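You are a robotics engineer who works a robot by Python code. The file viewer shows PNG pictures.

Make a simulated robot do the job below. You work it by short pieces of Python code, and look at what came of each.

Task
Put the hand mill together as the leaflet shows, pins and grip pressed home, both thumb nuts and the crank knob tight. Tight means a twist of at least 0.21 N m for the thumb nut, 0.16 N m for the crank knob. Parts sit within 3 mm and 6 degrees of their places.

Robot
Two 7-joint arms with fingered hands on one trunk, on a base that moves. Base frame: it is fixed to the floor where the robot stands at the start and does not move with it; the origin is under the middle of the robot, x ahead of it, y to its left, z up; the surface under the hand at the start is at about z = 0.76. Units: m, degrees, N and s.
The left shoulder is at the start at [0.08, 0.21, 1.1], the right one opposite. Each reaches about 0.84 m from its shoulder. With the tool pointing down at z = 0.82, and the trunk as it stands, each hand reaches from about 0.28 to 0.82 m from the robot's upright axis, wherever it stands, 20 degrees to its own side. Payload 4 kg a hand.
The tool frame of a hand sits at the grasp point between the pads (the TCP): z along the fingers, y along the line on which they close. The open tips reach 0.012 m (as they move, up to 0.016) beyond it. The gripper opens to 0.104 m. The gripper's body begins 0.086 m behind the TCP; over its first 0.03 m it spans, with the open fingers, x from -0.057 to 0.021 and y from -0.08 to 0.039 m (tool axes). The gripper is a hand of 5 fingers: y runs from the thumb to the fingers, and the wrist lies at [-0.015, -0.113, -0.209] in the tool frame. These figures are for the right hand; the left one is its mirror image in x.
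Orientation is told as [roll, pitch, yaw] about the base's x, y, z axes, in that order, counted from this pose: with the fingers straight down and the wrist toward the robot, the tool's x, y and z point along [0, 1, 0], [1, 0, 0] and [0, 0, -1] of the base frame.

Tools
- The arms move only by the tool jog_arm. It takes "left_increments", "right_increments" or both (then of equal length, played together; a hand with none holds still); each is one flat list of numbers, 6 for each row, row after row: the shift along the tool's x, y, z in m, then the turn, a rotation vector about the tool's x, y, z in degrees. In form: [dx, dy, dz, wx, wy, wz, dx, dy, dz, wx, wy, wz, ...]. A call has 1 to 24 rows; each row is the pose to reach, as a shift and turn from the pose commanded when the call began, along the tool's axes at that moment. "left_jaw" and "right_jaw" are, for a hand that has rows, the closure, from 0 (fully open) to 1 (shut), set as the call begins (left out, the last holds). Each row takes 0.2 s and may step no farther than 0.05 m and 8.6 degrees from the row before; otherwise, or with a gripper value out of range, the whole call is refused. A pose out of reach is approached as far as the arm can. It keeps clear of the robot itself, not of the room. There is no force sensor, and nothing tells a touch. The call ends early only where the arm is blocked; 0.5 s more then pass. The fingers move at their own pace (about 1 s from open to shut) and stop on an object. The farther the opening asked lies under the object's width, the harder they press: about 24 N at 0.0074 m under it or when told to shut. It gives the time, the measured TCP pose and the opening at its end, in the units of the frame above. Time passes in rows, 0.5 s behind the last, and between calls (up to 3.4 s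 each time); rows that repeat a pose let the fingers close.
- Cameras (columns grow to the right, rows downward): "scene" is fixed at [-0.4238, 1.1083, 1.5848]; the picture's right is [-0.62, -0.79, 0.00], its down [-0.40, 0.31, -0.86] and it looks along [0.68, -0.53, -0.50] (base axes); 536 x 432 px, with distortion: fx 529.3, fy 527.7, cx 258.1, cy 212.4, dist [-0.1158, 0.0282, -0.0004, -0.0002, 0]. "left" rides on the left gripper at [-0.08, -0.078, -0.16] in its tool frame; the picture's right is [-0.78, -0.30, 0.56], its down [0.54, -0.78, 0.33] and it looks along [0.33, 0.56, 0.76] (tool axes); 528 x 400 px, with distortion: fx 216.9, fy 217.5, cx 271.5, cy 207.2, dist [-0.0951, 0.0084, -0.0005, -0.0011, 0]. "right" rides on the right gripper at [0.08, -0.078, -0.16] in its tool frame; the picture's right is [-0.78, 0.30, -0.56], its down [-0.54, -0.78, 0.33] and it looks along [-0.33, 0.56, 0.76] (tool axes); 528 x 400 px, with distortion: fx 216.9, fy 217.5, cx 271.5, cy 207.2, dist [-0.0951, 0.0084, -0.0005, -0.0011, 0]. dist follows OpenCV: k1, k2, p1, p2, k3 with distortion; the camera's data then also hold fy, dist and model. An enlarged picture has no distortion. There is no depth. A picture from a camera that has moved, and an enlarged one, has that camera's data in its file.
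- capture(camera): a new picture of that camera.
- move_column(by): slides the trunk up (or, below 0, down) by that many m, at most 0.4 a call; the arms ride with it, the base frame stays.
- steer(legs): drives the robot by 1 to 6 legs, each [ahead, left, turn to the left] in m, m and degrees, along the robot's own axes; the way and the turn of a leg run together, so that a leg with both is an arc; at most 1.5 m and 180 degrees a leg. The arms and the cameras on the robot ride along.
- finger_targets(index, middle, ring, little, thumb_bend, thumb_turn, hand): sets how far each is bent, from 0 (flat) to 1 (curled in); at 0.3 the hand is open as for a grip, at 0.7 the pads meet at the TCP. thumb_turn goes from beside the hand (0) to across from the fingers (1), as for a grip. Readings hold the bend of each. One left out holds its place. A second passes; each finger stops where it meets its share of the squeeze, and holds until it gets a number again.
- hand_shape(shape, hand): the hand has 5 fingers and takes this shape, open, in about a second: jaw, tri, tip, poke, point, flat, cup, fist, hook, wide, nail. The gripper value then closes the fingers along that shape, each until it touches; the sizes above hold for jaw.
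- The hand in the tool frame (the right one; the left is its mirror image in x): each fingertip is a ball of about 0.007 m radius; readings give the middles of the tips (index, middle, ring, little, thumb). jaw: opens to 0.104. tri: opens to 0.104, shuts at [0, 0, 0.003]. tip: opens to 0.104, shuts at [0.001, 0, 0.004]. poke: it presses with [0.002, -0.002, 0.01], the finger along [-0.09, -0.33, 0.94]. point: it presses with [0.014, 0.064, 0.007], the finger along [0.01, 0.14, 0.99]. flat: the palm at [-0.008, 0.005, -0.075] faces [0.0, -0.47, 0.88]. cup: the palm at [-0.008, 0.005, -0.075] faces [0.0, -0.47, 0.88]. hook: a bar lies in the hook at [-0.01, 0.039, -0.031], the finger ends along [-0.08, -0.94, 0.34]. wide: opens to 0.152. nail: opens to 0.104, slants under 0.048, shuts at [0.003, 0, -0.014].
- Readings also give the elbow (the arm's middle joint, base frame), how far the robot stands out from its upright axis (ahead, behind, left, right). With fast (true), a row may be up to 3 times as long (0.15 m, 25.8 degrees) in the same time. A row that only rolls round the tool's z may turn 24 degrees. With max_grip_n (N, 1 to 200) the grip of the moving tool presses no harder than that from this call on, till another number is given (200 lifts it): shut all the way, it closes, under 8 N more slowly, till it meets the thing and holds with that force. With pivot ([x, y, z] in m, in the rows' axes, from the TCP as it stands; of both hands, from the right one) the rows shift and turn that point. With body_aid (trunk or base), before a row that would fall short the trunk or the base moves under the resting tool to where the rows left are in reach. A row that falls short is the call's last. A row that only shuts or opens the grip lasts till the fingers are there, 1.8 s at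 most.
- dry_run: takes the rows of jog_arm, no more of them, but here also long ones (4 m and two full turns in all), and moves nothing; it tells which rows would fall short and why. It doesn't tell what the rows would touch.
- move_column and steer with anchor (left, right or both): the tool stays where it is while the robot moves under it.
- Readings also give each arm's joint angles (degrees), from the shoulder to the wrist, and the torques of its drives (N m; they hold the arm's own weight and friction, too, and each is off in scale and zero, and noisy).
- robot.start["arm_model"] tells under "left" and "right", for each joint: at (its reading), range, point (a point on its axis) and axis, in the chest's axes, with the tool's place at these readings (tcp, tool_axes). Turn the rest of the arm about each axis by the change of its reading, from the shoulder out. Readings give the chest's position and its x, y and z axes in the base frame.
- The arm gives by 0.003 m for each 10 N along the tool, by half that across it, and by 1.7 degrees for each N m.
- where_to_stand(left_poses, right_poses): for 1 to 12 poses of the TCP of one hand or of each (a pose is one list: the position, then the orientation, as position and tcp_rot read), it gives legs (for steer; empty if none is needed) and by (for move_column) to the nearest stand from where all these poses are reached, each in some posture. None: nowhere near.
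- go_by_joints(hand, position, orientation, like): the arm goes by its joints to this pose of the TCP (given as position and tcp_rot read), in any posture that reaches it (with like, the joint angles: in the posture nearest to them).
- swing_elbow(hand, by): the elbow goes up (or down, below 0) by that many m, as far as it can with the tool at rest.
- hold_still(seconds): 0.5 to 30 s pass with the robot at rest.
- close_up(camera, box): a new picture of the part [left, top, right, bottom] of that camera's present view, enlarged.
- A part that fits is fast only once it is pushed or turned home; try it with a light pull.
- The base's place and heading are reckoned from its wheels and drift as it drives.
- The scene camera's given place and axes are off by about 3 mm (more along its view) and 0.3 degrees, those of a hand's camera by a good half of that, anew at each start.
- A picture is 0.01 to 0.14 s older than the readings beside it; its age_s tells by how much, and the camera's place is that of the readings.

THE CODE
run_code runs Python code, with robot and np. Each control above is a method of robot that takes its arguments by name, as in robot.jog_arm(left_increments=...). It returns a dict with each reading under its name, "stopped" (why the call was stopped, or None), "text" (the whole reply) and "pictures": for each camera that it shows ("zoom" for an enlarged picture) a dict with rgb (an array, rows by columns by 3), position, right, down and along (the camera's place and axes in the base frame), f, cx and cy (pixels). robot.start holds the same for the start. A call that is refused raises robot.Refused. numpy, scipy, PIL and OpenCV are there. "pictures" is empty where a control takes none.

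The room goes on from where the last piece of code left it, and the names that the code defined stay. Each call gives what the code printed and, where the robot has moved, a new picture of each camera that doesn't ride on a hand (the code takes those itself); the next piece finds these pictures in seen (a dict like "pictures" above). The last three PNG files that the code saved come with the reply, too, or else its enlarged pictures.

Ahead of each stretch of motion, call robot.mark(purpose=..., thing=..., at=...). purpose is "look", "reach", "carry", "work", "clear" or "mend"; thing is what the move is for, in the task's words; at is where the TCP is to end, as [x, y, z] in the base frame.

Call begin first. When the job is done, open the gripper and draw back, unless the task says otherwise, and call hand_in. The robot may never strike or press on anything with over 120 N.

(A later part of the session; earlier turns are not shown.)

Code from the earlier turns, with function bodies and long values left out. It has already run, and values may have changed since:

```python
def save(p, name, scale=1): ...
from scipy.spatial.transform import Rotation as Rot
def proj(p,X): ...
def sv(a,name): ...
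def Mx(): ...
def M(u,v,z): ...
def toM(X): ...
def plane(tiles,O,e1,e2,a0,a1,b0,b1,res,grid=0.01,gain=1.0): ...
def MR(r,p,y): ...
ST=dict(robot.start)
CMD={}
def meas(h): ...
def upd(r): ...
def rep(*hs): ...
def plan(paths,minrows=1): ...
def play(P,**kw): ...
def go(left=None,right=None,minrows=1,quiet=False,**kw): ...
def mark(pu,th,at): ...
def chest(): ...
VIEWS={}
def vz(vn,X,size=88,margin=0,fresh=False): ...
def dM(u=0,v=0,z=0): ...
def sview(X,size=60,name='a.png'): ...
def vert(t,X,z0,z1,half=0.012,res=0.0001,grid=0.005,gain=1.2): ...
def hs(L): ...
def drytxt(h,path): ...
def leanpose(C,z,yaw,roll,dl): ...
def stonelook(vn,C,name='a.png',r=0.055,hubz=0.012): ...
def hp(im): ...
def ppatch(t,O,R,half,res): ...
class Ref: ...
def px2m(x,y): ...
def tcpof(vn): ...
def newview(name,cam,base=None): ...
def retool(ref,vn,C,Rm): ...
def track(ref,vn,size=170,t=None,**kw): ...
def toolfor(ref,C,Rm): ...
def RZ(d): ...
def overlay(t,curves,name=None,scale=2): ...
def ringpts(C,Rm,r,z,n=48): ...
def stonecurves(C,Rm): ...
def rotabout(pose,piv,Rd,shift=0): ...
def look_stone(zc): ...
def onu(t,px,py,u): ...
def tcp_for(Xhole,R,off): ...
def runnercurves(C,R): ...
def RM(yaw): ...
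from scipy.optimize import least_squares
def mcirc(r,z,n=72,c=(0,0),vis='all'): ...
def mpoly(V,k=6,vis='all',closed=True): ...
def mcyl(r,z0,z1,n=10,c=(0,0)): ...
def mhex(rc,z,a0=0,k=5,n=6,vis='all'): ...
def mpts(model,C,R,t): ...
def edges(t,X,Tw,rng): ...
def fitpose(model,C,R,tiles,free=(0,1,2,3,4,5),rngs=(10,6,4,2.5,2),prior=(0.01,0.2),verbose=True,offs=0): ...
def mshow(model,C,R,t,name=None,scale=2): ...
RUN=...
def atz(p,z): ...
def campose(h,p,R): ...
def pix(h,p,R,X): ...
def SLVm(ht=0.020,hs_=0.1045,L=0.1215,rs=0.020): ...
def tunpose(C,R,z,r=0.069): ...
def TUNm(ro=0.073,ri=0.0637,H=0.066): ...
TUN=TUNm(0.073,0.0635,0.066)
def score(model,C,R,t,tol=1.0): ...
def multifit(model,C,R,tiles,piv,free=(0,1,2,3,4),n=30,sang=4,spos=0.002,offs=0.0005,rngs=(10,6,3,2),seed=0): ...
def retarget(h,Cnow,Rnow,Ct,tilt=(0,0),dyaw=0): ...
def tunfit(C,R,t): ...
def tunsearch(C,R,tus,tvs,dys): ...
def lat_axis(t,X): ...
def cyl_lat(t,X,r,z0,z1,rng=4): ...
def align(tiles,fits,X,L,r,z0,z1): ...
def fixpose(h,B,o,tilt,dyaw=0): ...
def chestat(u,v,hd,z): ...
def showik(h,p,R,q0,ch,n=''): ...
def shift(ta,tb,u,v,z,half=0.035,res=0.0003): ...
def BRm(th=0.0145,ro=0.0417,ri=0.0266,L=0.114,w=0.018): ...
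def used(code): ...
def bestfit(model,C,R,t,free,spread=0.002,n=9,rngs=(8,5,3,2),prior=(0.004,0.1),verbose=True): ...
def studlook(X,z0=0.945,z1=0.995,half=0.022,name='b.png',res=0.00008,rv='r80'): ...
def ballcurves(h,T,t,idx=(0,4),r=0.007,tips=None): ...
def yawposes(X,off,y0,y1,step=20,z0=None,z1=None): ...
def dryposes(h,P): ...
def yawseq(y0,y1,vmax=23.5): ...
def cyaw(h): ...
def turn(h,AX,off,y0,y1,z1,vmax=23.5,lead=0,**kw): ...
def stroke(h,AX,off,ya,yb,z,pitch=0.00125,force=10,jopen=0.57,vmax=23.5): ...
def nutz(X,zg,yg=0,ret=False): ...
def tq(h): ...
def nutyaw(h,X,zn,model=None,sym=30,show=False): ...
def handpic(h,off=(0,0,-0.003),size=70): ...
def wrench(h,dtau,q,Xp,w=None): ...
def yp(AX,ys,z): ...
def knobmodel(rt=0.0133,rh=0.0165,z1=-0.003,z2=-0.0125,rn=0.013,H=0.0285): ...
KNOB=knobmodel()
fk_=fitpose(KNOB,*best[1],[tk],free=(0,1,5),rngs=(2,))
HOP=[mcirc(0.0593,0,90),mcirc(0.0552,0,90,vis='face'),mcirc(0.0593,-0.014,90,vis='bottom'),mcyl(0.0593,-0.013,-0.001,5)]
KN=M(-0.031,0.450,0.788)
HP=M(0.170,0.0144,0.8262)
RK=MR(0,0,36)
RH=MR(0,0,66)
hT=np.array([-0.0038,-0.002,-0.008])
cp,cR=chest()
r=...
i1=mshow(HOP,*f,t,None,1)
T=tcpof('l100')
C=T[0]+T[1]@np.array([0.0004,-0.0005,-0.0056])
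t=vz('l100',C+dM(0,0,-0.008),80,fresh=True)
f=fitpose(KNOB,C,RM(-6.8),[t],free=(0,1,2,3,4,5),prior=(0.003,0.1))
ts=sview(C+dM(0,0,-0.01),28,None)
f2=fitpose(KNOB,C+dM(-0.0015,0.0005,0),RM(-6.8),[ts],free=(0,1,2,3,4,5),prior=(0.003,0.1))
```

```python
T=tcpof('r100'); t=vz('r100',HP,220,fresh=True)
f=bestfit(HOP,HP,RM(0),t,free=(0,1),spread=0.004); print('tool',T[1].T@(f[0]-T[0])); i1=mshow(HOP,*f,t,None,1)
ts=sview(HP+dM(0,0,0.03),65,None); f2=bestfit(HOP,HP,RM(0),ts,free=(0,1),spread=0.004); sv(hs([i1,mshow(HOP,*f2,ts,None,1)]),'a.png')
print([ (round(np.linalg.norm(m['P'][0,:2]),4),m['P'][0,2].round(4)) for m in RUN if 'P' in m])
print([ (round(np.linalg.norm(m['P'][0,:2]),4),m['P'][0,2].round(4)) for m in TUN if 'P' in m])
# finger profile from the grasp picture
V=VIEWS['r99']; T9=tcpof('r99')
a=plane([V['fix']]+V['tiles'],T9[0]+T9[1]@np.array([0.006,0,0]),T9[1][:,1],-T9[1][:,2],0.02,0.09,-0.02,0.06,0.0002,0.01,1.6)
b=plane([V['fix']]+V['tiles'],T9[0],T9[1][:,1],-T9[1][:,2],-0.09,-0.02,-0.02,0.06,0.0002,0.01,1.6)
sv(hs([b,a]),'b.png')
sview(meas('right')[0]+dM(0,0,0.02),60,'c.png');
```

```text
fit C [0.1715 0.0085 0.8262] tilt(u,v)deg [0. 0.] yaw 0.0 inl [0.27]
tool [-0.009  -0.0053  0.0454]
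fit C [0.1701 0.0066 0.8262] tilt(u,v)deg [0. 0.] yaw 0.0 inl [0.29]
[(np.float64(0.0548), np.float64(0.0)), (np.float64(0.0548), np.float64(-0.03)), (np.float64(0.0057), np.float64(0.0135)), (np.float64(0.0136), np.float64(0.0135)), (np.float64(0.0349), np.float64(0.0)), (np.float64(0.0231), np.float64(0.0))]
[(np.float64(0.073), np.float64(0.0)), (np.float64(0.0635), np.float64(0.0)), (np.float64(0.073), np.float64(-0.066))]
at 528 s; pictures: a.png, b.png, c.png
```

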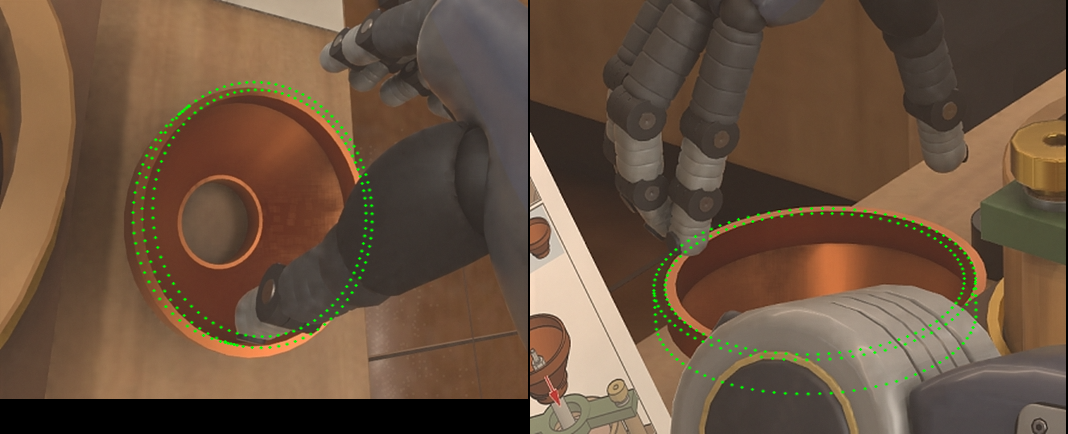

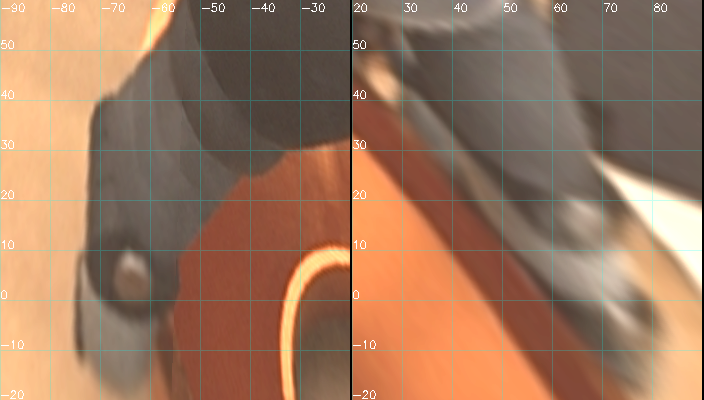

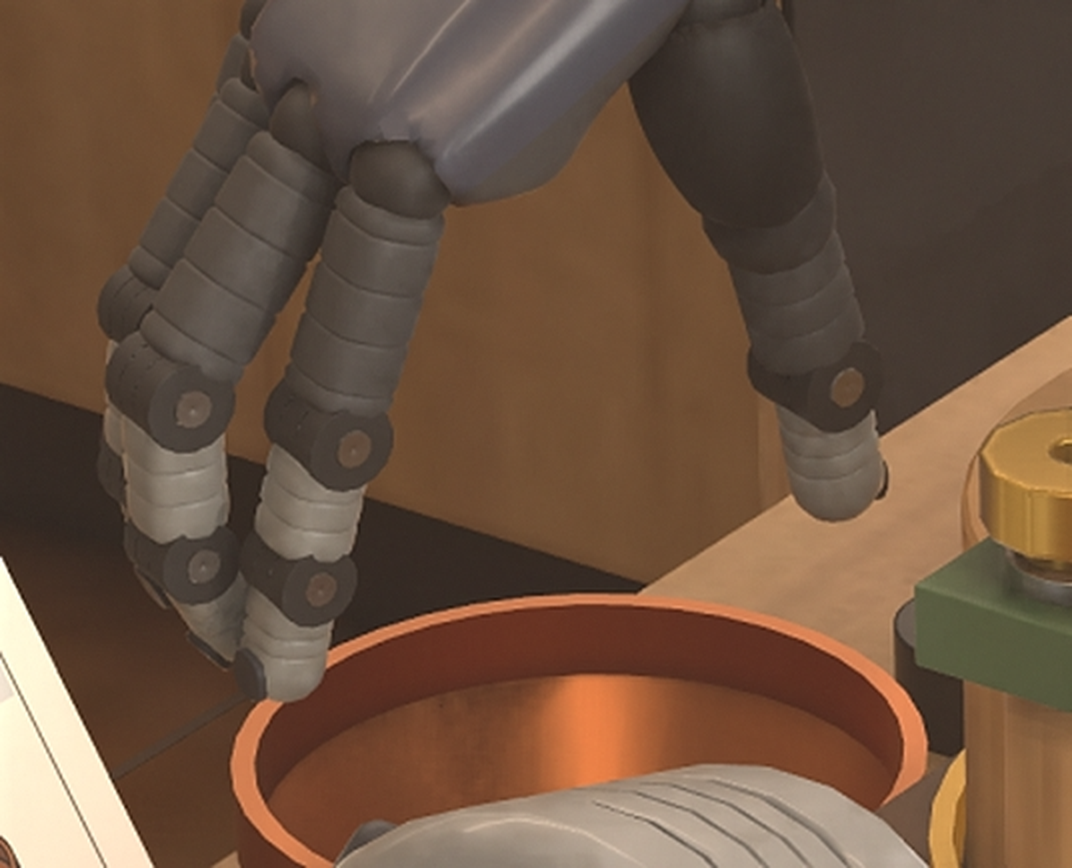

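```python
f=bestfit(HOP,M(0.167,0.005,0.8262),RM(0),t,free=(0,1),spread=0.004); print('tool',T[1].T@(f[0]-T[0])); i1=mshow(HOP,*f,t,None,1)
f2=bestfit(HOP,f[0],RM(0),ts,free=(0,1),spread=0.003); sv(hs([i1,mshow(HOP,*f2,ts,None,1)]),'a.png')
fitpose(HOP,*f,[t],free=(0,1,2,3,4),rngs=(3,2))
```

```text
fit C [0.1681 0.0052 0.8262] tilt(u,v)deg [0. 0.] yaw 0.0 inl [0.7]
tool [-0.0072 -0.0097  0.0454]
fit C [0.1679 0.0029 0.8262] tilt(u,v)deg [0. 0.] yaw 0.0 inl [0.61]
fit C [0.1683 0.0053 0.8253] tilt(u,v)deg [-0.23 -0.07] yaw -0.0 inl [0.8]
at 528 s; pictures: a.png
```

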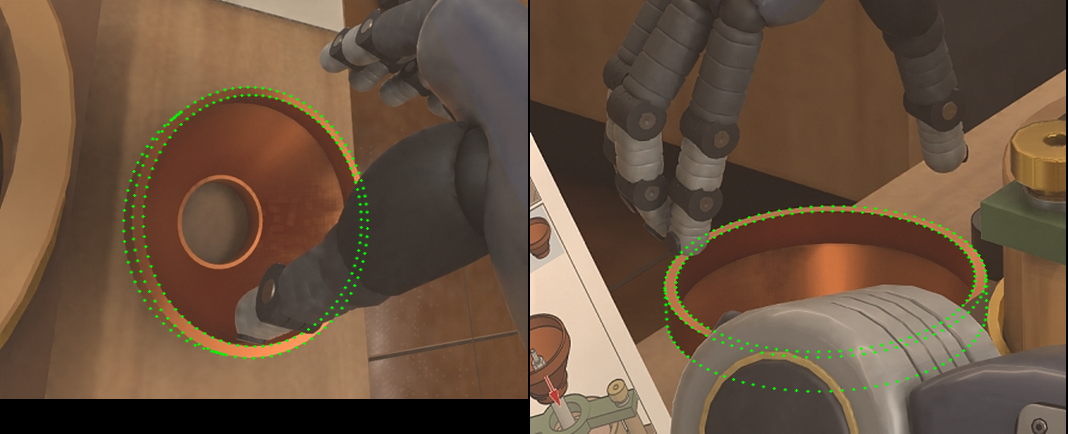

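```python
HP=M(0.1681,0.0052,0.8262)
prg=atz(CMD['right'][0]+RH@np.array([-0.0022,-0.0140,0])+dM(-0.0015,0,0),0.8138)
print(toM(prg))
mark('mend','copper hopper',prg)
r=go(right=[(atz(prg,0.848),RH,0.012,0.008),(prg,RH,0.014,0)],right_jaw=0.05); print(ST['right_fingertips'],toM(np.array(ST['right_elbow'])))
newview('r101','right'); T=tcpof('r101'); t=vz('r101',HP,260,fresh=True)
f=bestfit(HOP,HP,RM(0),t,free=(0,1),spread=0.003); print('tool',T[1].T@(f[0]-T[0])); i1=mshow(HOP,*f,t,None,1); sv(i1,'a.png')
sview(M(0.1,-0.03,0.92),150,'c.png');
```

```text
[0.1641 0.001  0.8138]
right M [0.1617 0.0025 0.8147] rpyM [ 0.   0.  65.8] errM mm [-2.4  1.4  0.9] deg [-0.  -0.  -0.3] w 0.1438 wide [0.17, 0.19, 0.16, 0.07, 0.0, 1.0]
    q [12.9, 72.0, -58.7, 35.2, 74.9, -60.3, -35.5] tau [-1.8, 13.38, 5.29, 5.07, 0.68, 0.56, -0.07]
t 529.7 stopped None chest [0.1464, -0.033, 1.1074]
[[0.0062, 0.0792, -0.0111], [-0.0109, 0.0793, -0.0087], [-0.0272, 0.0805, -0.0142], [-0.0441, 0.0732, -0.0326], [0.0001, -0.0798, -0.0105]] [-0.1085 -0.2957  1.004 ]
fit C [0.1679 0.0011 0.8262] tilt(u,v)deg [0. 0.] yaw 0.0 inl [0.6]
tool [-0.0063  0.0028 -0.0118]
at 530 s; pictures: scene, a.png, c.png
```

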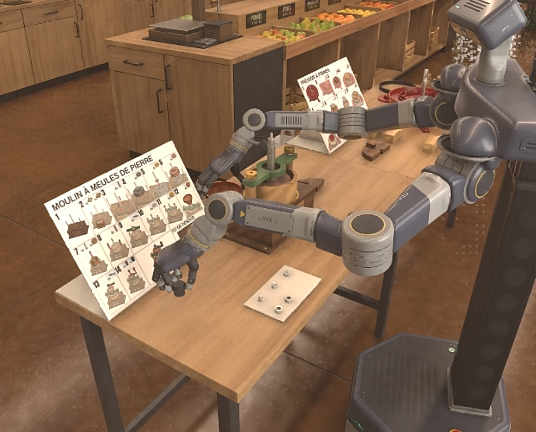

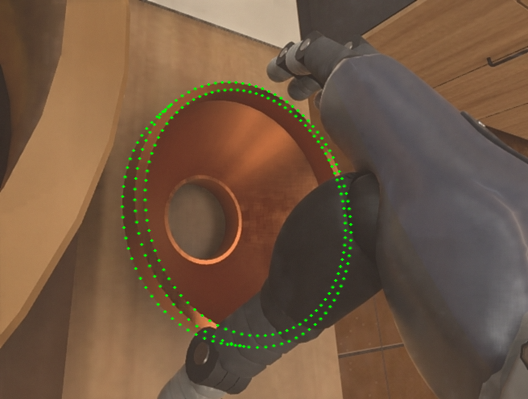

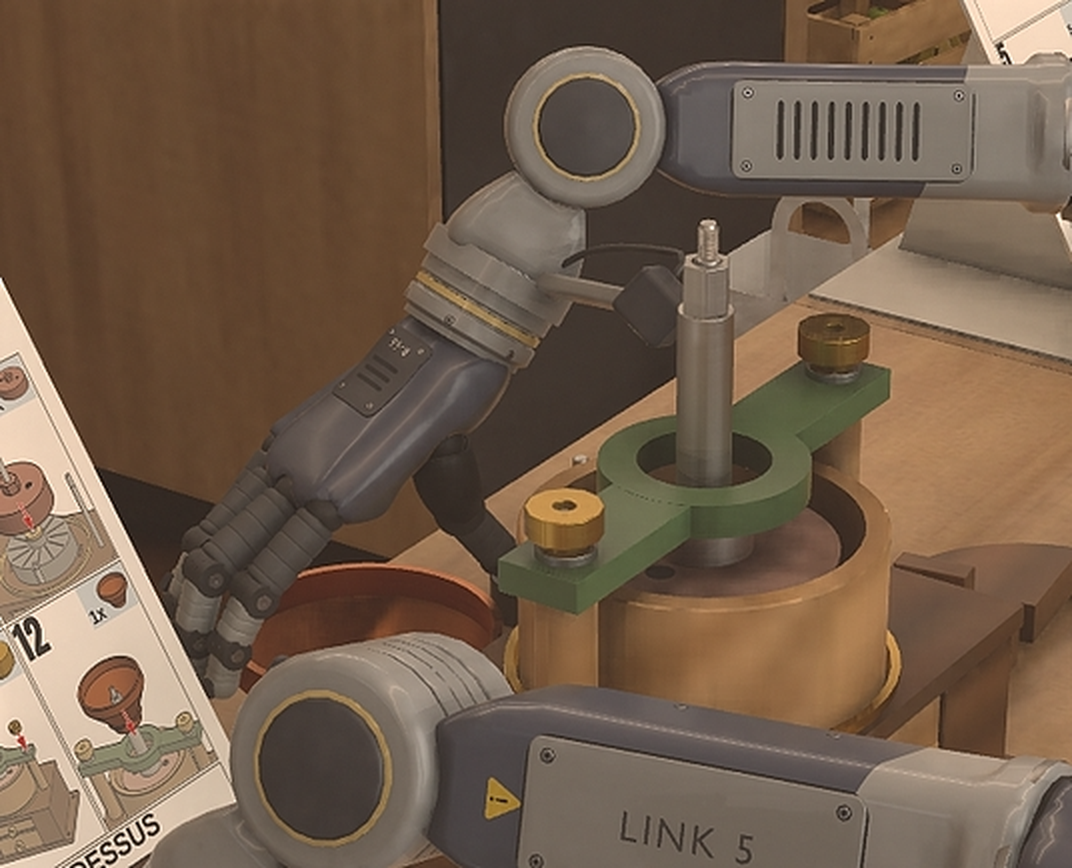

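```python
p=CMD['right'][0]+RH@np.array([-0.001,-0.002,0])
r=play({'right':[(p,RH)]*5},right_jaw=0.34,max_grip_n=200); rep('right'); print(ST['right_fingertips'])
newview('r102','right'); T=tcpof('r102'); t=vz('r102',HP,260,fresh=True)
f=fitpose(HOP,f[0],RM(0),[t],free=(0,1,2,3,4)); print('tool',T[1].T@(f[0]-T[0])); i1=mshow(HOP,*f,t,None,1); 
sv(hs([i1,sview(M(0.17,0.005,0.83),60,None)['rgb']]),'a.png')
```

```text
right M [0.1623 0.0006 0.817 ] rpyM [-0.1 -0.2 65.8] errM mm [-1.9  1.8  3.2] deg [ 0.1 -0.2 -0.2] w 0.1102 wide [0.27, 0.28, 0.31, 0.32, 0.38, 0.96]
    q [13.3, 72.0, -58.6, 35.5, 75.0, -60.4, -35.6] tau [-1.21, 12.61, 4.88, 3.95, 0.5, 0.26, -0.22]
t 531.1 stopped None chest [0.1457, -0.0348, 1.1068]
[[0.007, 0.0635, 0.0002], [-0.011, 0.0627, 0.0029], [-0.0287, 0.059, -0.0004], [-0.0431, 0.0565, -0.0177], [0.0025, -0.0639, -0.001]]
fit C [0.17   0.0014 0.8233] tilt(u,v)deg [-4.41 -0.84] yaw -0.1 inl [0.25]
tool [-0.0083  0.0046 -0.0074]
at 531 s; pictures: scene, a.png
```

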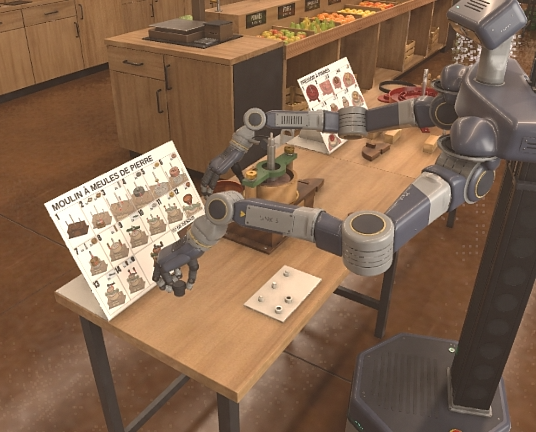

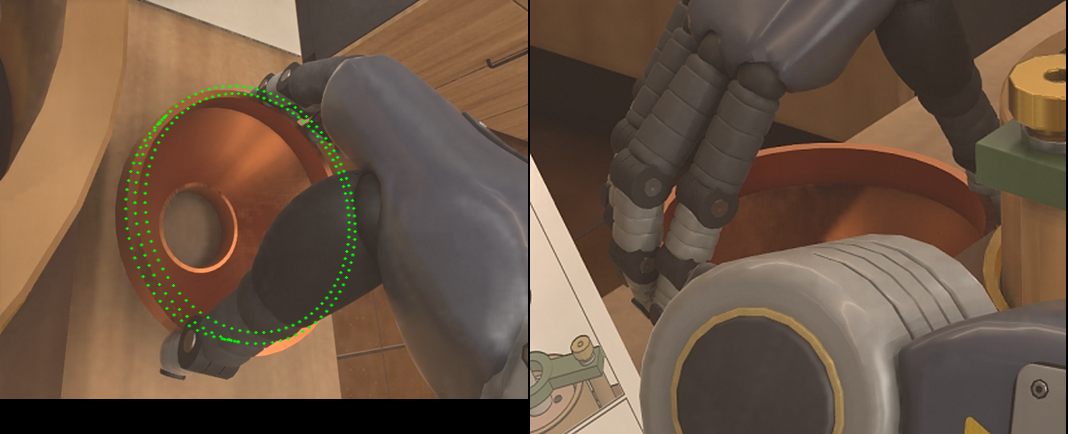

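```python
def hopfit(vn,C,spread=0.004,free=(0,1,2,3,4)):
    T=tcpof(vn); t=vz(vn,C,260,fresh=True)
    f=bestfit(HOP,C,RM(0),t,free=(0,1),spread=spread,verbose=False); f=fitpose(HOP,*f,[t],free=free,rngs=(4,3,2)); print('   tool',T[1].T@(f[0]-T[0])); return f,mshow(HOP,*f,t,None,1)
f,i1=hopfit('r102',M(0.165,-0.002,0.8262))
mark('carry','copper hopper',CMD['right'][0]+dM(0,0,0.014))
r=go(right=[(CMD['right'][0]+dM(0,0,0.015),RH,0.004,0)]); print(ST['right_fingertips'])
newview('r103','right'); f3,i2=hopfit('r103',f[0]+dM(0,0,0.011))
sv(hs([i1,i2]),'a.png'); sview(M(0.17,0.005,0.84),60,'b.png');
```

```text
fit C [ 0.165  -0.0023  0.8247] tilt(u,v)deg [-0.18  0.53] yaw 0.0 inl [0.63]
   tool [-0.0053 -0.0008 -0.0089]
right M [ 0.1622 -0.0002  0.8303] rpyM [ 0.   0.  65.8] errM mm [-2.   0.9  1.5] deg [ 0.   0.  -0.3] w 0.113 wide [0.28, 0.29, 0.31, 0.35, 0.08, 0.96]
    q [14.0, 74.1, -60.9, 36.6, 77.0, -61.4, -34.0] tau [-1.34, 14.13, 6.48, 5.18, 0.87, 0.65, -0.12]
t 532.4 stopped None chest [0.1464, -0.0342, 1.1044]
[[0.0077, 0.0632, 0.0017], [-0.01, 0.0612, 0.0028], [-0.0272, 0.0573, 0.0005], [-0.043, 0.052, -0.0169], [-0.0033, -0.0653, -0.0033]]
fit C [ 0.1677 -0.0042  0.8382] tilt(u,v)deg [-0.55  2.15] yaw 0.0 inl [0.64]
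   tool [-0.0068 -0.0017 -0.0086]
at 532 s; pictures: scene, a.png, b.png
```

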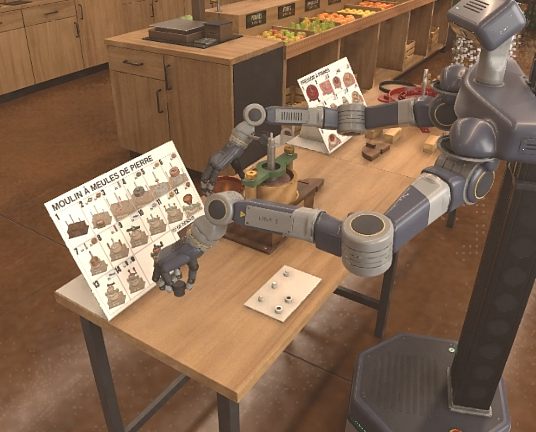

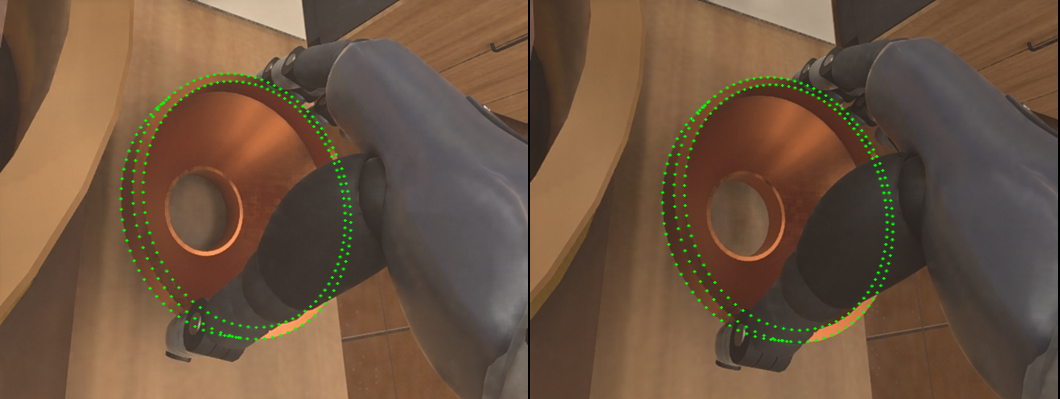

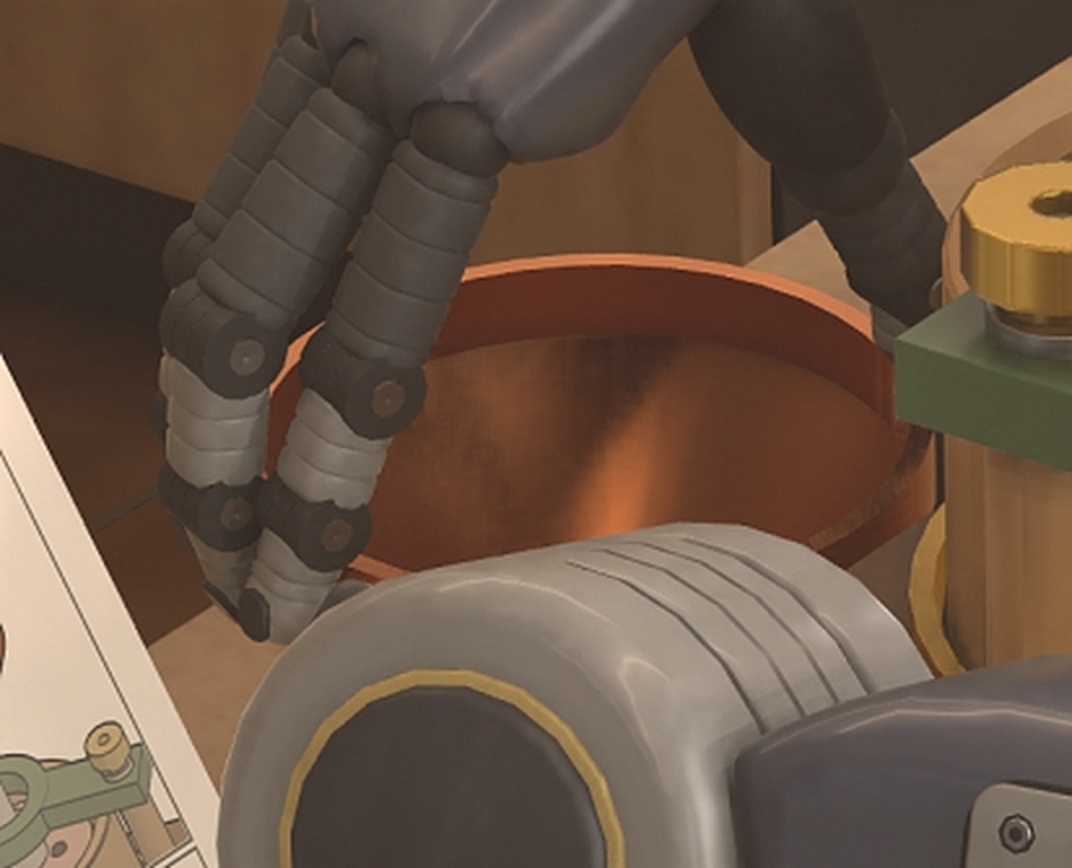

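```python
RW=MR(0,0,-15)
pl=[(M(-0.10,0.36,0.90),MR(0,0,20),0.04,0.05),(M(-0.19,0.16,0.93),RW,0.035,0)]
pr=[(CMD['right'][0]+dM(0,0,0.06),RH,0.008,0)]
print(drytxt('left',pl),len(plan({'left':pl})['left']),len(plan({'right':pr})['right']))
mark('carry','copper hopper (right hand); crank knob (left hand)',pr[0][0])
r=go(left=pl,right=pr); print(ST['right_fingertips'])
newview('r104','right'); f4,i2=hopfit('r104',f3[0]+dM(0,0,0.06))
ts=sview(f4[0]+dM(0,0,-0.02),65,None); f2=fitpose(HOP,*f4,[ts],free=(0,1,2,3,4)); sv(hs([i2,mshow(HOP,*f2,ts,None,1)]),'a.png')
newview('l104','left'); save(VIEWS['l104']['base'],'b.png',2)
```

```text
every row is in reach 11 8
left M [-0.1902  0.1596  0.9298] rpyM [  0.1   0.2 -15. ] errM mm [-0.2 -0.4 -0.2] deg [ 0.1  0.2 -0.1] w 0.0239 tri [0.61, 0.61, 1.0, 1.0, 0.59, 1.0]
    q [67.8, 87.5, -81.0, 121.6, 79.3, -64.4, 21.7] tau [1.45, 9.78, 4.05, 0.07, 0.01, 0.47, -0.26]
right M [ 0.1602 -0.0013  0.8894] rpyM [ 0.1 -0.1 65.7] errM mm [-4.  -0.2  0.6] deg [ 0.1  0.1 -0.2] w 0.0999 wide [0.26, 0.28, 0.3, 0.35, 0.34, 0.96]
    q [14.7, 78.7, -59.4, 38.7, 77.0, -66.6, -31.0] tau [-1.83, 14.93, 6.45, 4.88, 0.85, 0.61, -0.08]
t 535.2 stopped None chest [0.1459, -0.0346, 1.1116]
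[[0.006, 0.0653, -0.0006], [-0.0107, 0.0628, 0.0032], [-0.0278, 0.0605, 0.0009], [-0.0425, 0.0527, -0.0172], [0.0011, -0.0627, 0.0005]]
fit C [ 0.1657 -0.0032  0.8971] tilt(u,v)deg [-0.63 -0.  ] yaw 0.0 inl [0.62]
   tool [-0.0054  0.0006 -0.0068]
fit C [ 0.1649 -0.0016  0.8974] tilt(u,v)deg [-0.31  0.07] yaw 0.0 inl [0.78]
at 535 s; pictures: scene, a.png, b.png
```

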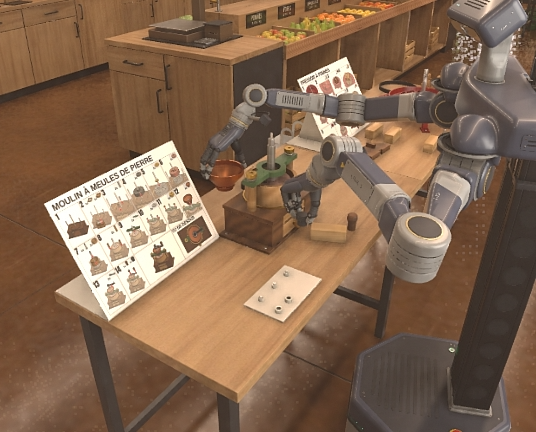

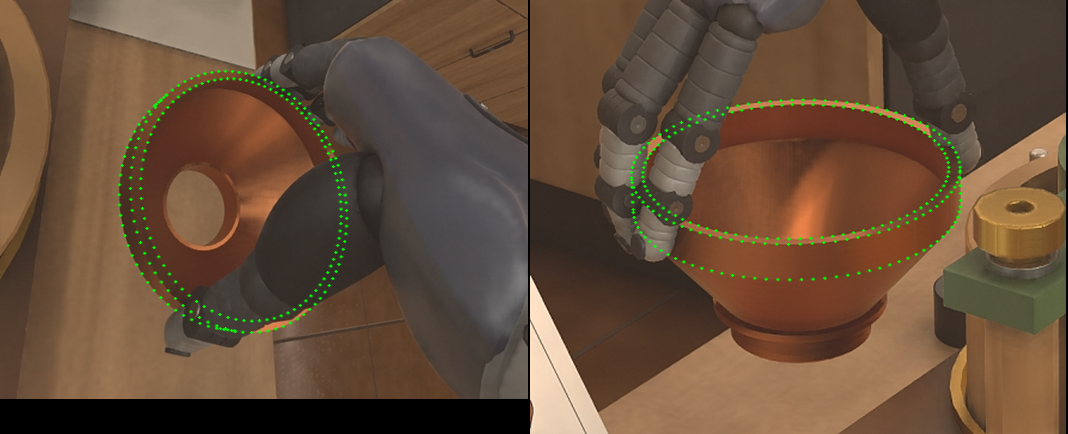

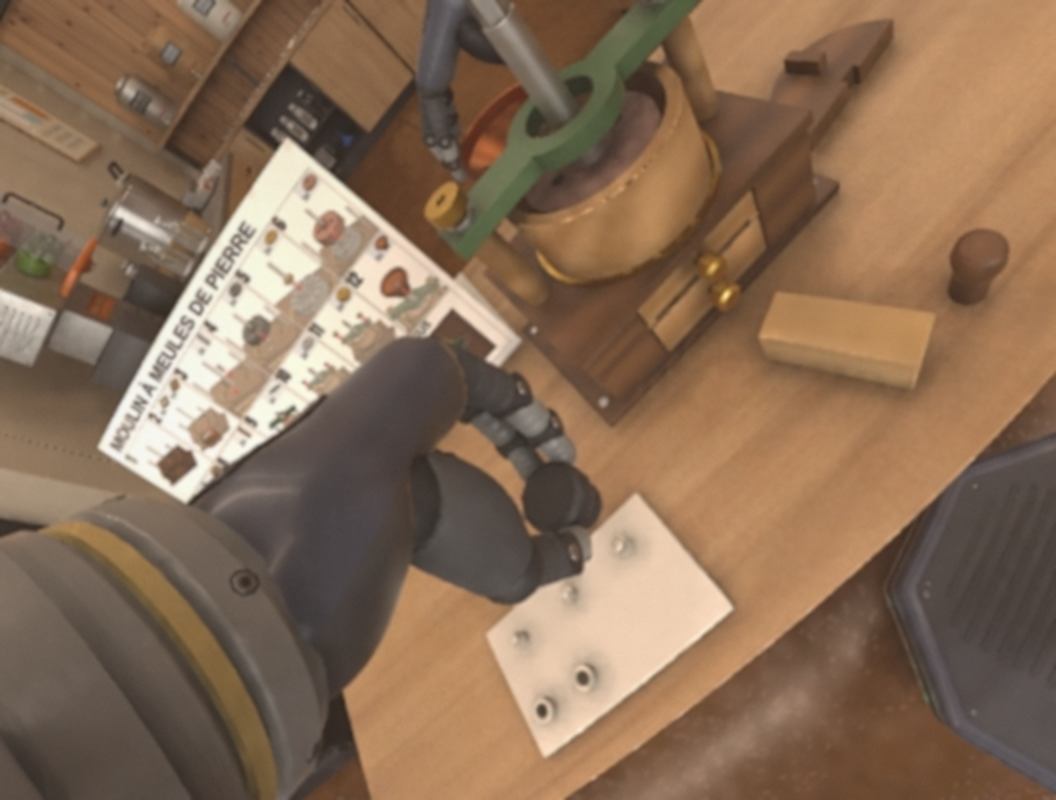

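```python
hT=np.array([-0.0055,0.0,-0.007]); RS=MR(0,0,48)
p1=tcp_for(M(0,0,1.134),RS,hT); p2=tcp_for(M(0,0,1.026),RS,hT)
pr=[(M(0.160,0,0.97),RH,0.022,0.04),(M(0.115,0,1.127),MR(0,0,57),0.026,0.04),(p1,RS,0.022,0.012),(atz(p1,1.07),RS,0.016,0.01),(p2,RS,0.012,0)]
print(drytxt('right',pr),len(plan({'right':pr})['right']))
for p,R in plan({'right':pr})['right']: print(toM(p+R@hT).round(3),end=' ')
mark('carry','copper hopper',p2)
r=go(right=pr); print(ST['right_fingertips'])
newview('r105','right'); f5,i2=hopfit('r105',M(0,0,1.026))
ts=sview(f5[0]+dM(0,0,-0.04),65,None); f2=fitpose(HOP,*f5,[ts],free=(0,1,2,3,4)); sv(hs([i2,mshow(HOP,*f2,ts,None,1)]),'a.png')
newview('l105','left')
t1=vz('l105',M(0,0,0.96),70,fresh=True); t2=sview(M(0,0,0.96),45,None)
print('e',[(lat_axis(t,M(0,0,0.96))@Mx())[:2].round(2) for t in (t1,t2)])
sv(hs([vert(t,M(0,0,0),0.92,0.99,0.045,0.00016,0.005,1.5) for t in (t1,t2)]),'b.png')
```

```text
every row is in reach 24
[ 0.168 -0.003  0.912] [ 0.167 -0.003  0.934] [ 0.166 -0.003  0.955] [ 0.163 -0.002  0.977] [ 0.158 -0.002  1.002] [ 0.151 -0.002  1.026] [ 0.144 -0.003  1.051] [ 0.137 -0.003  1.076] [ 0.129 -0.003  1.1  ] [ 0.118 -0.003  1.119] [ 0.103 -0.003  1.13 ] [ 0.084 -0.002  1.134] [ 0.063 -0.002  1.134] [ 0.041 -0.001  1.134] [ 0.019 -0.     1.134] [ 0.002 -0.     1.13 ] [0.    0.    1.117] [0.    0.    1.101] [0.    0.    1.085] [0.    0.    1.072] [0.   0.   1.06] [0.    0.    1.048] [0.    0.    1.036] [0.    0.    1.026] STOPPED stopped in row 24 (right hand): the arm was blocked; the commanded pose is now the measured one
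t: 540.4
left_position: [0.3763, 0.3566, 0.929]
left_tcp_rot: [0.0, 0.3, 3.7]
left_width: 0.0257
left_shape: tri
left_bend: [0.61, 0.61, 1.0, 1.0, 0.58, 1.0]
left_fingertips: [[-0.0092, 0.0178, 0.0038], [0.0088, 0.0198, 0.0043], [0.0248, -0.0044, -0.0659], [0.0375, -0.0056, -0.0708], [-0.0006, -0.0231, 0.0033]]
left_joint angles: [67.7, 86.6, -82.0, 121.2, 78.3, -64.0, 21.4]
left_joint torques: [1.57, 10.07, 4.18, 0.67, 0.0, 0.33, -0.21]
left_elbow: [-0.0187, 0.4597, 1.0944]
right_position: [0.6006, 0.2714, 1.0751]
right_tcp_rot: [-1.0, -2.7, 66.9]
right_width: 0.1087
right_shape: wide
right_b
right M [-0.0029  0.0085  1.0751] rpyM [-1.  -2.7 48.2] errM mm [ 1.2  4.8 56.1] deg [ 1.3 -2.5  0.1] w 0.1087 wide [0.36, 0.25, 0.23, 0.24, 0.38, 0.88]
    q [23.3, 93.4, -58.6, 85.5, 69.3, -87.6, 28.1] tau [-0.98, 7.27, 3.7, 1.91, 0.19, -0.15, -0.06]
t 540.4 stopped stopped in row 24 (right hand): the arm was blocked; the commanded pose is now the measured one chest [0.1466, -0.0351, 1.1158]
[[0.006, 0.048, 0.0061], [-0.0117, 0.0686, 0.0012], [-0.0283, 0.0685, -0.0049], [-0.0489, 0.06, -0.0207], [0.0088, -0.0575, -0.0006]]
fit C [ 0.0049 -0.0048  1.0264] tilt(u,v)deg [-0.02 -1.03] yaw 0.0 inl [0.22]
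   tool [-0.0152 -0.0075  0.0473]
fit C [ 0.0017 -0.0005  1.0295] tilt(u,v)deg [ 0.37 -1.88] yaw 0.0 inl [0.21]
e [array([-0.34, -0.94]), array([-0.85, -0.53])]
at 540 s; pictures: scene, a.png, b.png
```

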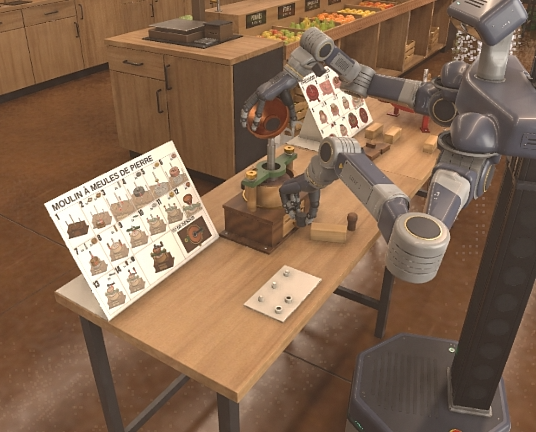

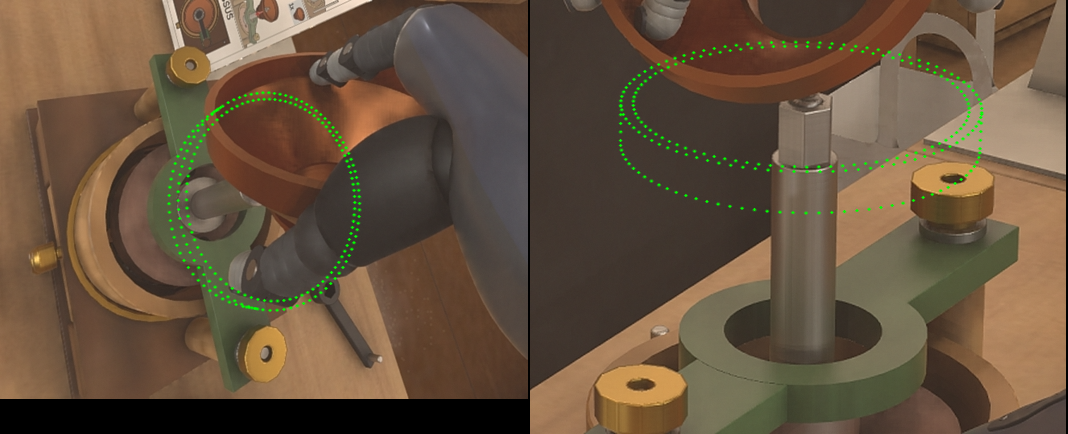

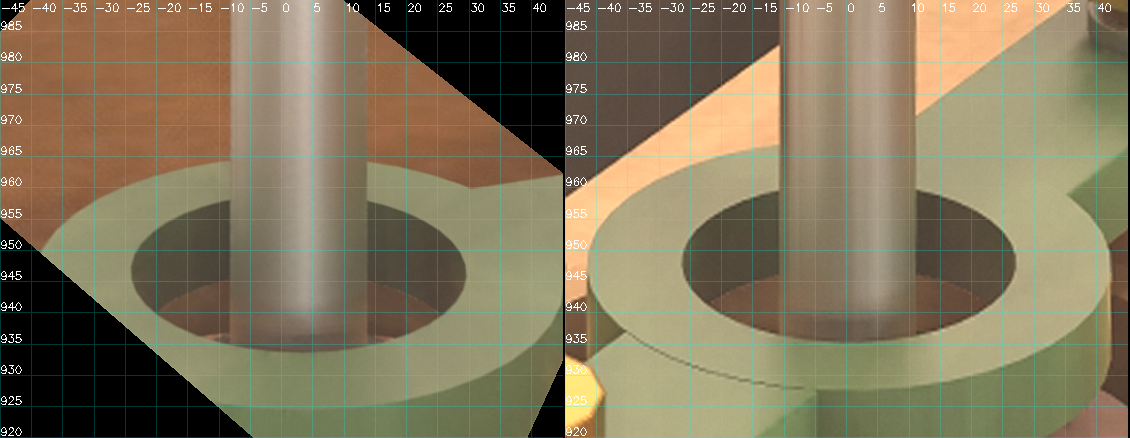

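```python
print(r['text'][600:1800])
sview(M(0,0,1.08),75,'a.png')
t=vz('r105',M(0.01,-0.01,1.08),300,fresh=True); save(t,'b.png',2)
save(VIEWS['l105']['base'],'c.png',2)
```

```text
end: [0.36, 0.25, 0.23, 0.24, 0.38, 0.88]
right_fingertips: [[0.006, 0.048, 0.0061], [-0.0117, 0.0686, 0.0012], [-0.0283, 0.0685, -0.0049], [-0.0489, 0.06, -0.0207], [0.0088, -0.0575, -0.0006]]
right_joint angles: [23.3, 93.4, -58.6, 85.5, 69.3, -87.6, 28.1]
right_joint torques: [-0.98, 7.27, 3.7, 1.91, 0.19, -0.15, -0.06]
right_elbow: [0.6281, -0.0968, 1.1235]
right joints allow a turn about the tool's z of: [90.0, -100.0]
trunk travel left (down, up): [-0.493, 0.347]
robot x, y, heading: [0.1448, -0.0358, 37.6]
stands out: [0.637, 0.27, 0.563, 0.419]
chest position: [0.1466, -0.0351, 1.1158]
chest axes: [[0.7917, 0.6109, -0.0032], [-0.6109, 0.7917, -0.0006], [0.0022, 0.0024, 1.0]]
stopped in row 24 (right hand): the arm was blocked; the commanded pose is now the measured one
at 540 s; pictures: a.png, b.png, c.png
```

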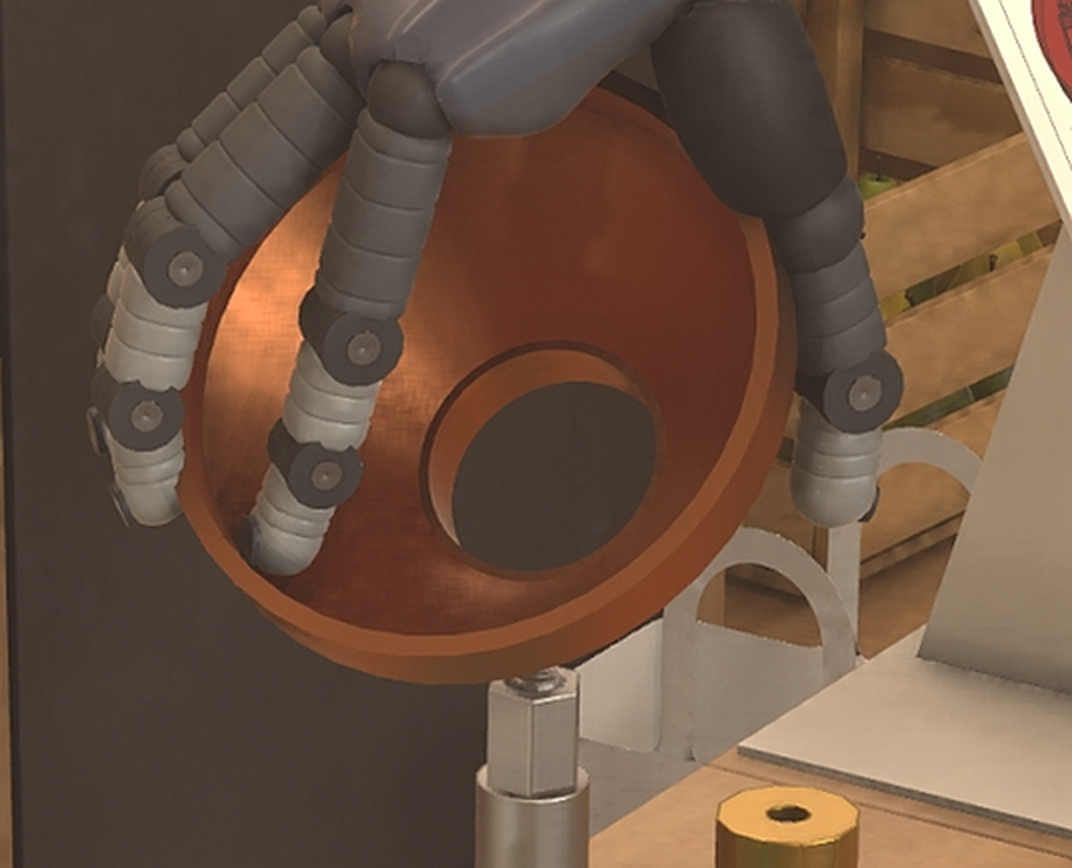

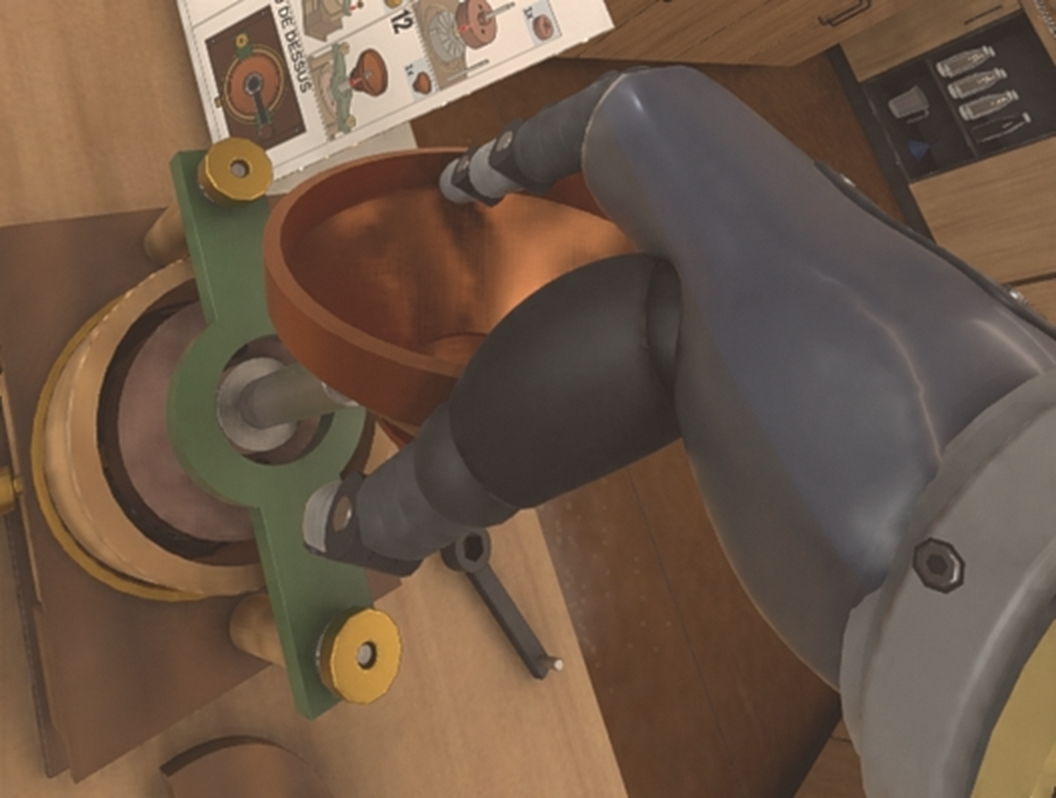

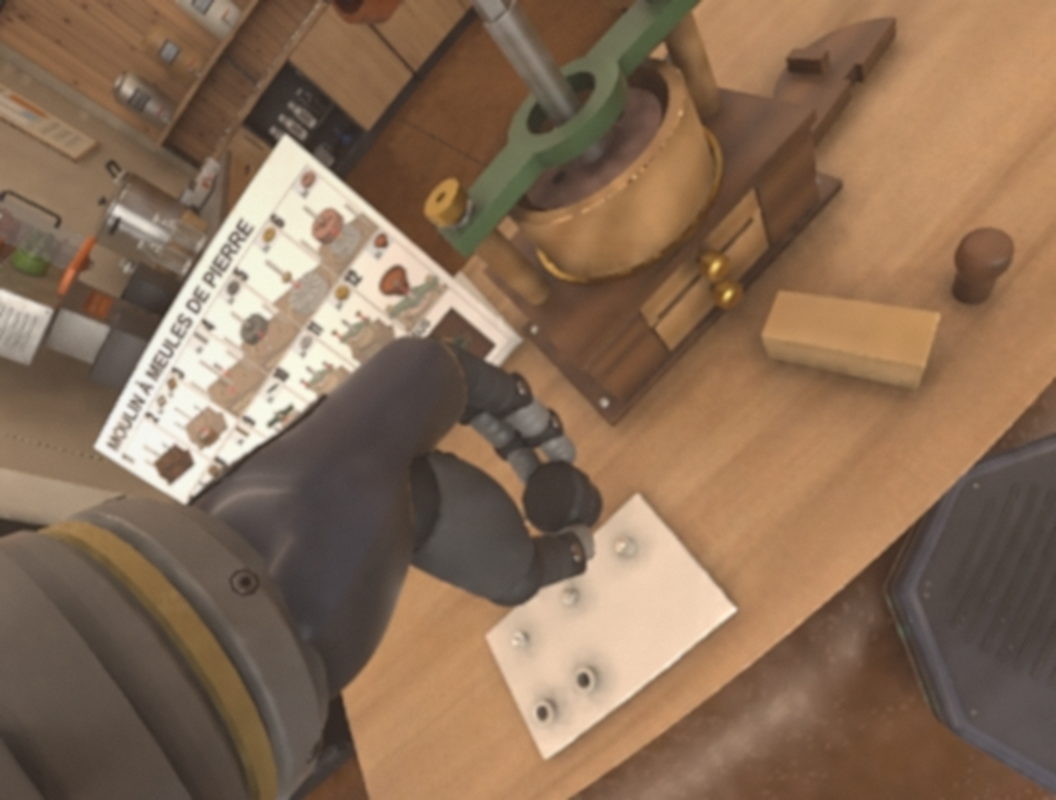

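```python
CMD['right']=meas('right'); rstop=r
tS=sview(M(0,0,1.08),75,None); tH=VIEWS['r105']['tiles'][-1]
# hand-picked rim points (outer top edge) in both pictures, picture shown at 2x
ps=np.array([[750,215],[778,300],[770,400],[720,500],[640,578],[540,630],[440,655],[340,648],[250,600],[195,510],[186,420],[215,305]])/2
ph=np.array([[450,146],[380,155],[310,185],[275,235],[290,290],[345,340],[420,372]])/2
def circ_res(x):
    C=M(*x[:3]); R=Mx()@Rot.from_rotvec(x[3:5].tolist()+[0]).as_matrix(); out=[]
    for t,pp in ((tS,ps),(tH,ph)):
        q=proj(t,ringpts(C,R,0.0593,0,720)); out+= [np.min(np.linalg.norm(q-p,axis=1)) for p in pp]
    return np.array(out)
s=least_squares(circ_res,[0,0,1.09,-0.6,-0.7],diff_step=1e-3,x_scale=[0.01,0.01,0.01,0.2,0.2]); print(s.x,s.fun.round(1))
C=M(*s.x[:3]); R=Mx()@Rot.from_rotvec(s.x[3:5].tolist()+[0]).as_matrix()
fS=fitpose(HOP,C,R,[tS],free=(0,1,2,3,4),rngs=(6,4,2),prior=(0.004,0.1)); fH=fitpose(HOP,C,R,[tH],free=(0,1,2,3,4),rngs=(6,4,2),prior=(0.004,0.1))
T=tcpof('r105')
for f in (fS,fH): print('tool C',T[1].T@(f[0]-T[0]),'axis',T[1].T@f[1][:,2])
sv(hs([mshow(HOP,*fS,tS,None,1),mshow(HOP,*fH,tH,None,1)]),'a.png')
```

```text
[-0.0164  0.045   1.1141 -0.9073 -1.2569] [10.9  3.4  0.2  1.6  5.   7.4  4.2  1.1  4.6  0.9  6.9 17.1 36.   7.9 17.6 26.2 13.6 13.4  2.3]
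fit C [-0.0184  0.0498  1.1164] tilt(u,v)deg [-54.11  35.85] yaw 56.7 inl [0.4]
fit C [-0.0203  0.0419  1.1167] tilt(u,v)deg [-53.45  36.46] yaw 52.0 inl [0.18]
tool C [ 0.0372  0.0218 -0.0423] axis [ 0.9945 -0.1045  0.0059]
tool C [ 0.0333  0.0147 -0.0429] axis [ 0.9941 -0.0905 -0.0592]
at 540 s; pictures: a.png
```

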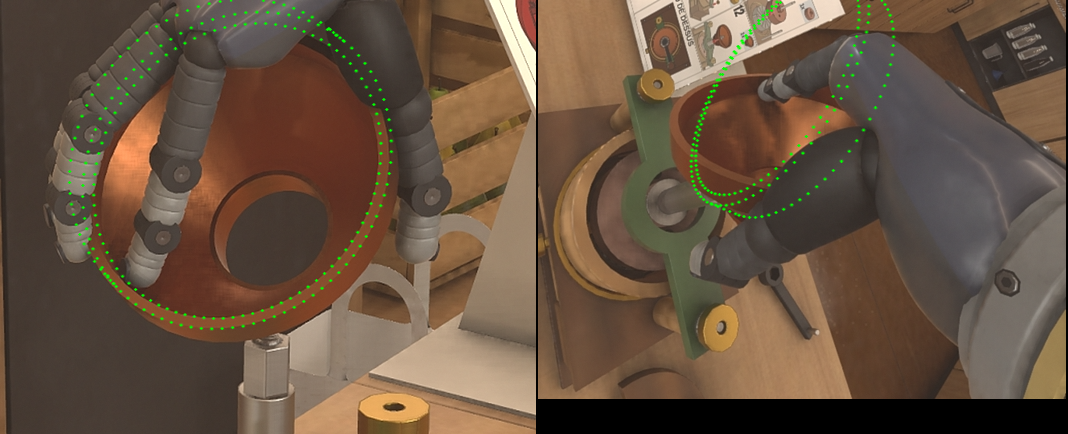

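```python
def rotz2(ax):
    ax=ax/np.linalg.norm(ax); v=np.cross([0,0,1.],ax); return Rot.from_rotvec(v/np.linalg.norm(v)*np.arccos(ax[2])).as_matrix()
def dist_curve(q,p):
    a=q; b=np.roll(q,-1,0); d=b-a; s=np.clip(((p-a)*d).sum(1)/(d*d).sum(1),0,1); return np.min(np.linalg.norm(a+d*s[:,None]-p,axis=1))
def circ_res(x):
    C=M(*(x[:3]*1e-3)); R=Mx()@Rot.from_rotvec(np.radians(x[3:5]).tolist()+[0]).as_matrix(); out=[]
    for t,pp in ((tS,ps),(tH,ph)):
        q=proj(t,ringpts(C,R,0.0593,0,180)); out+= [dist_curve(q,p) for p in pp]
    return np.array(out)
sol=[]
for tilt in (35,55,70):
    for az in (90,120,150):
        rv=tilt*np.array([-np.sin(np.radians(az)),np.cos(np.radians(az))])
        s=least_squares(circ_res,[0,10,1095,rv[0],rv[1]],loss='soft_l1'); sol.append((s.cost,s.x))
sol.sort(key=lambda x:x[0]); print([(round(c,1),x.round(1)) for c,x in sol[:4]])
x=sol[0][1]; print(circ_res(x).round(1))
C=M(*(x[:3]*1e-3)); R=Mx()@Rot.from_rotvec(np.radians(x[3:5]).tolist()+[0]).as_matrix()
print('tool C',T[1].T@(C-T[0]),'axis',T[1].T@R[:,2], 'axis M',Mx().T@R[:,2])
HOPF=HOP+[mcirc(0.026,-0.049,40,vis='face'),mcirc(0.0225,-0.049,40,vis='face'),mcirc(0.0225,-0.0667,40)]
sv(hs([mshow(HOPF,C,R,tS,None,1),mshow(HOPF,C,R,tH,None,1)]),'a.png')
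t97=VIEWS['r97']['tiles'][0]; mshow(HOPF,M(0.1698,0.0145,0.8262),RM(0),t97,'b.png',2);
```

```text
[(np.float64(33.6), array([  -0.1,   20.8, 1099.7,  -43.1,    0.9])), (np.float64(33.6), array([  -0.1,   20.8, 1099.7,  -43.1,    0.9])), (np.float64(33.6), array([  -0.1,   20.9, 1099.7,  -43.1,    0.9])), (np.float64(33.6), array([  -0.1,   20.8, 1099.7,  -43.1,    0.9]))]
[5.9 1.4 2.5 3.6 1.9 0.8 0.7 0.1 0.3 0.9 1.6 0.3 7.6 1.2 6.5 6.8 0.9 0.8 1.8]
tool C [ 0.0045  0.0117 -0.0256] axis [ 0.4335  0.5533 -0.7113] axis M [0.0149 0.6834 0.7299]
at 540 s; pictures: a.png, b.png
```

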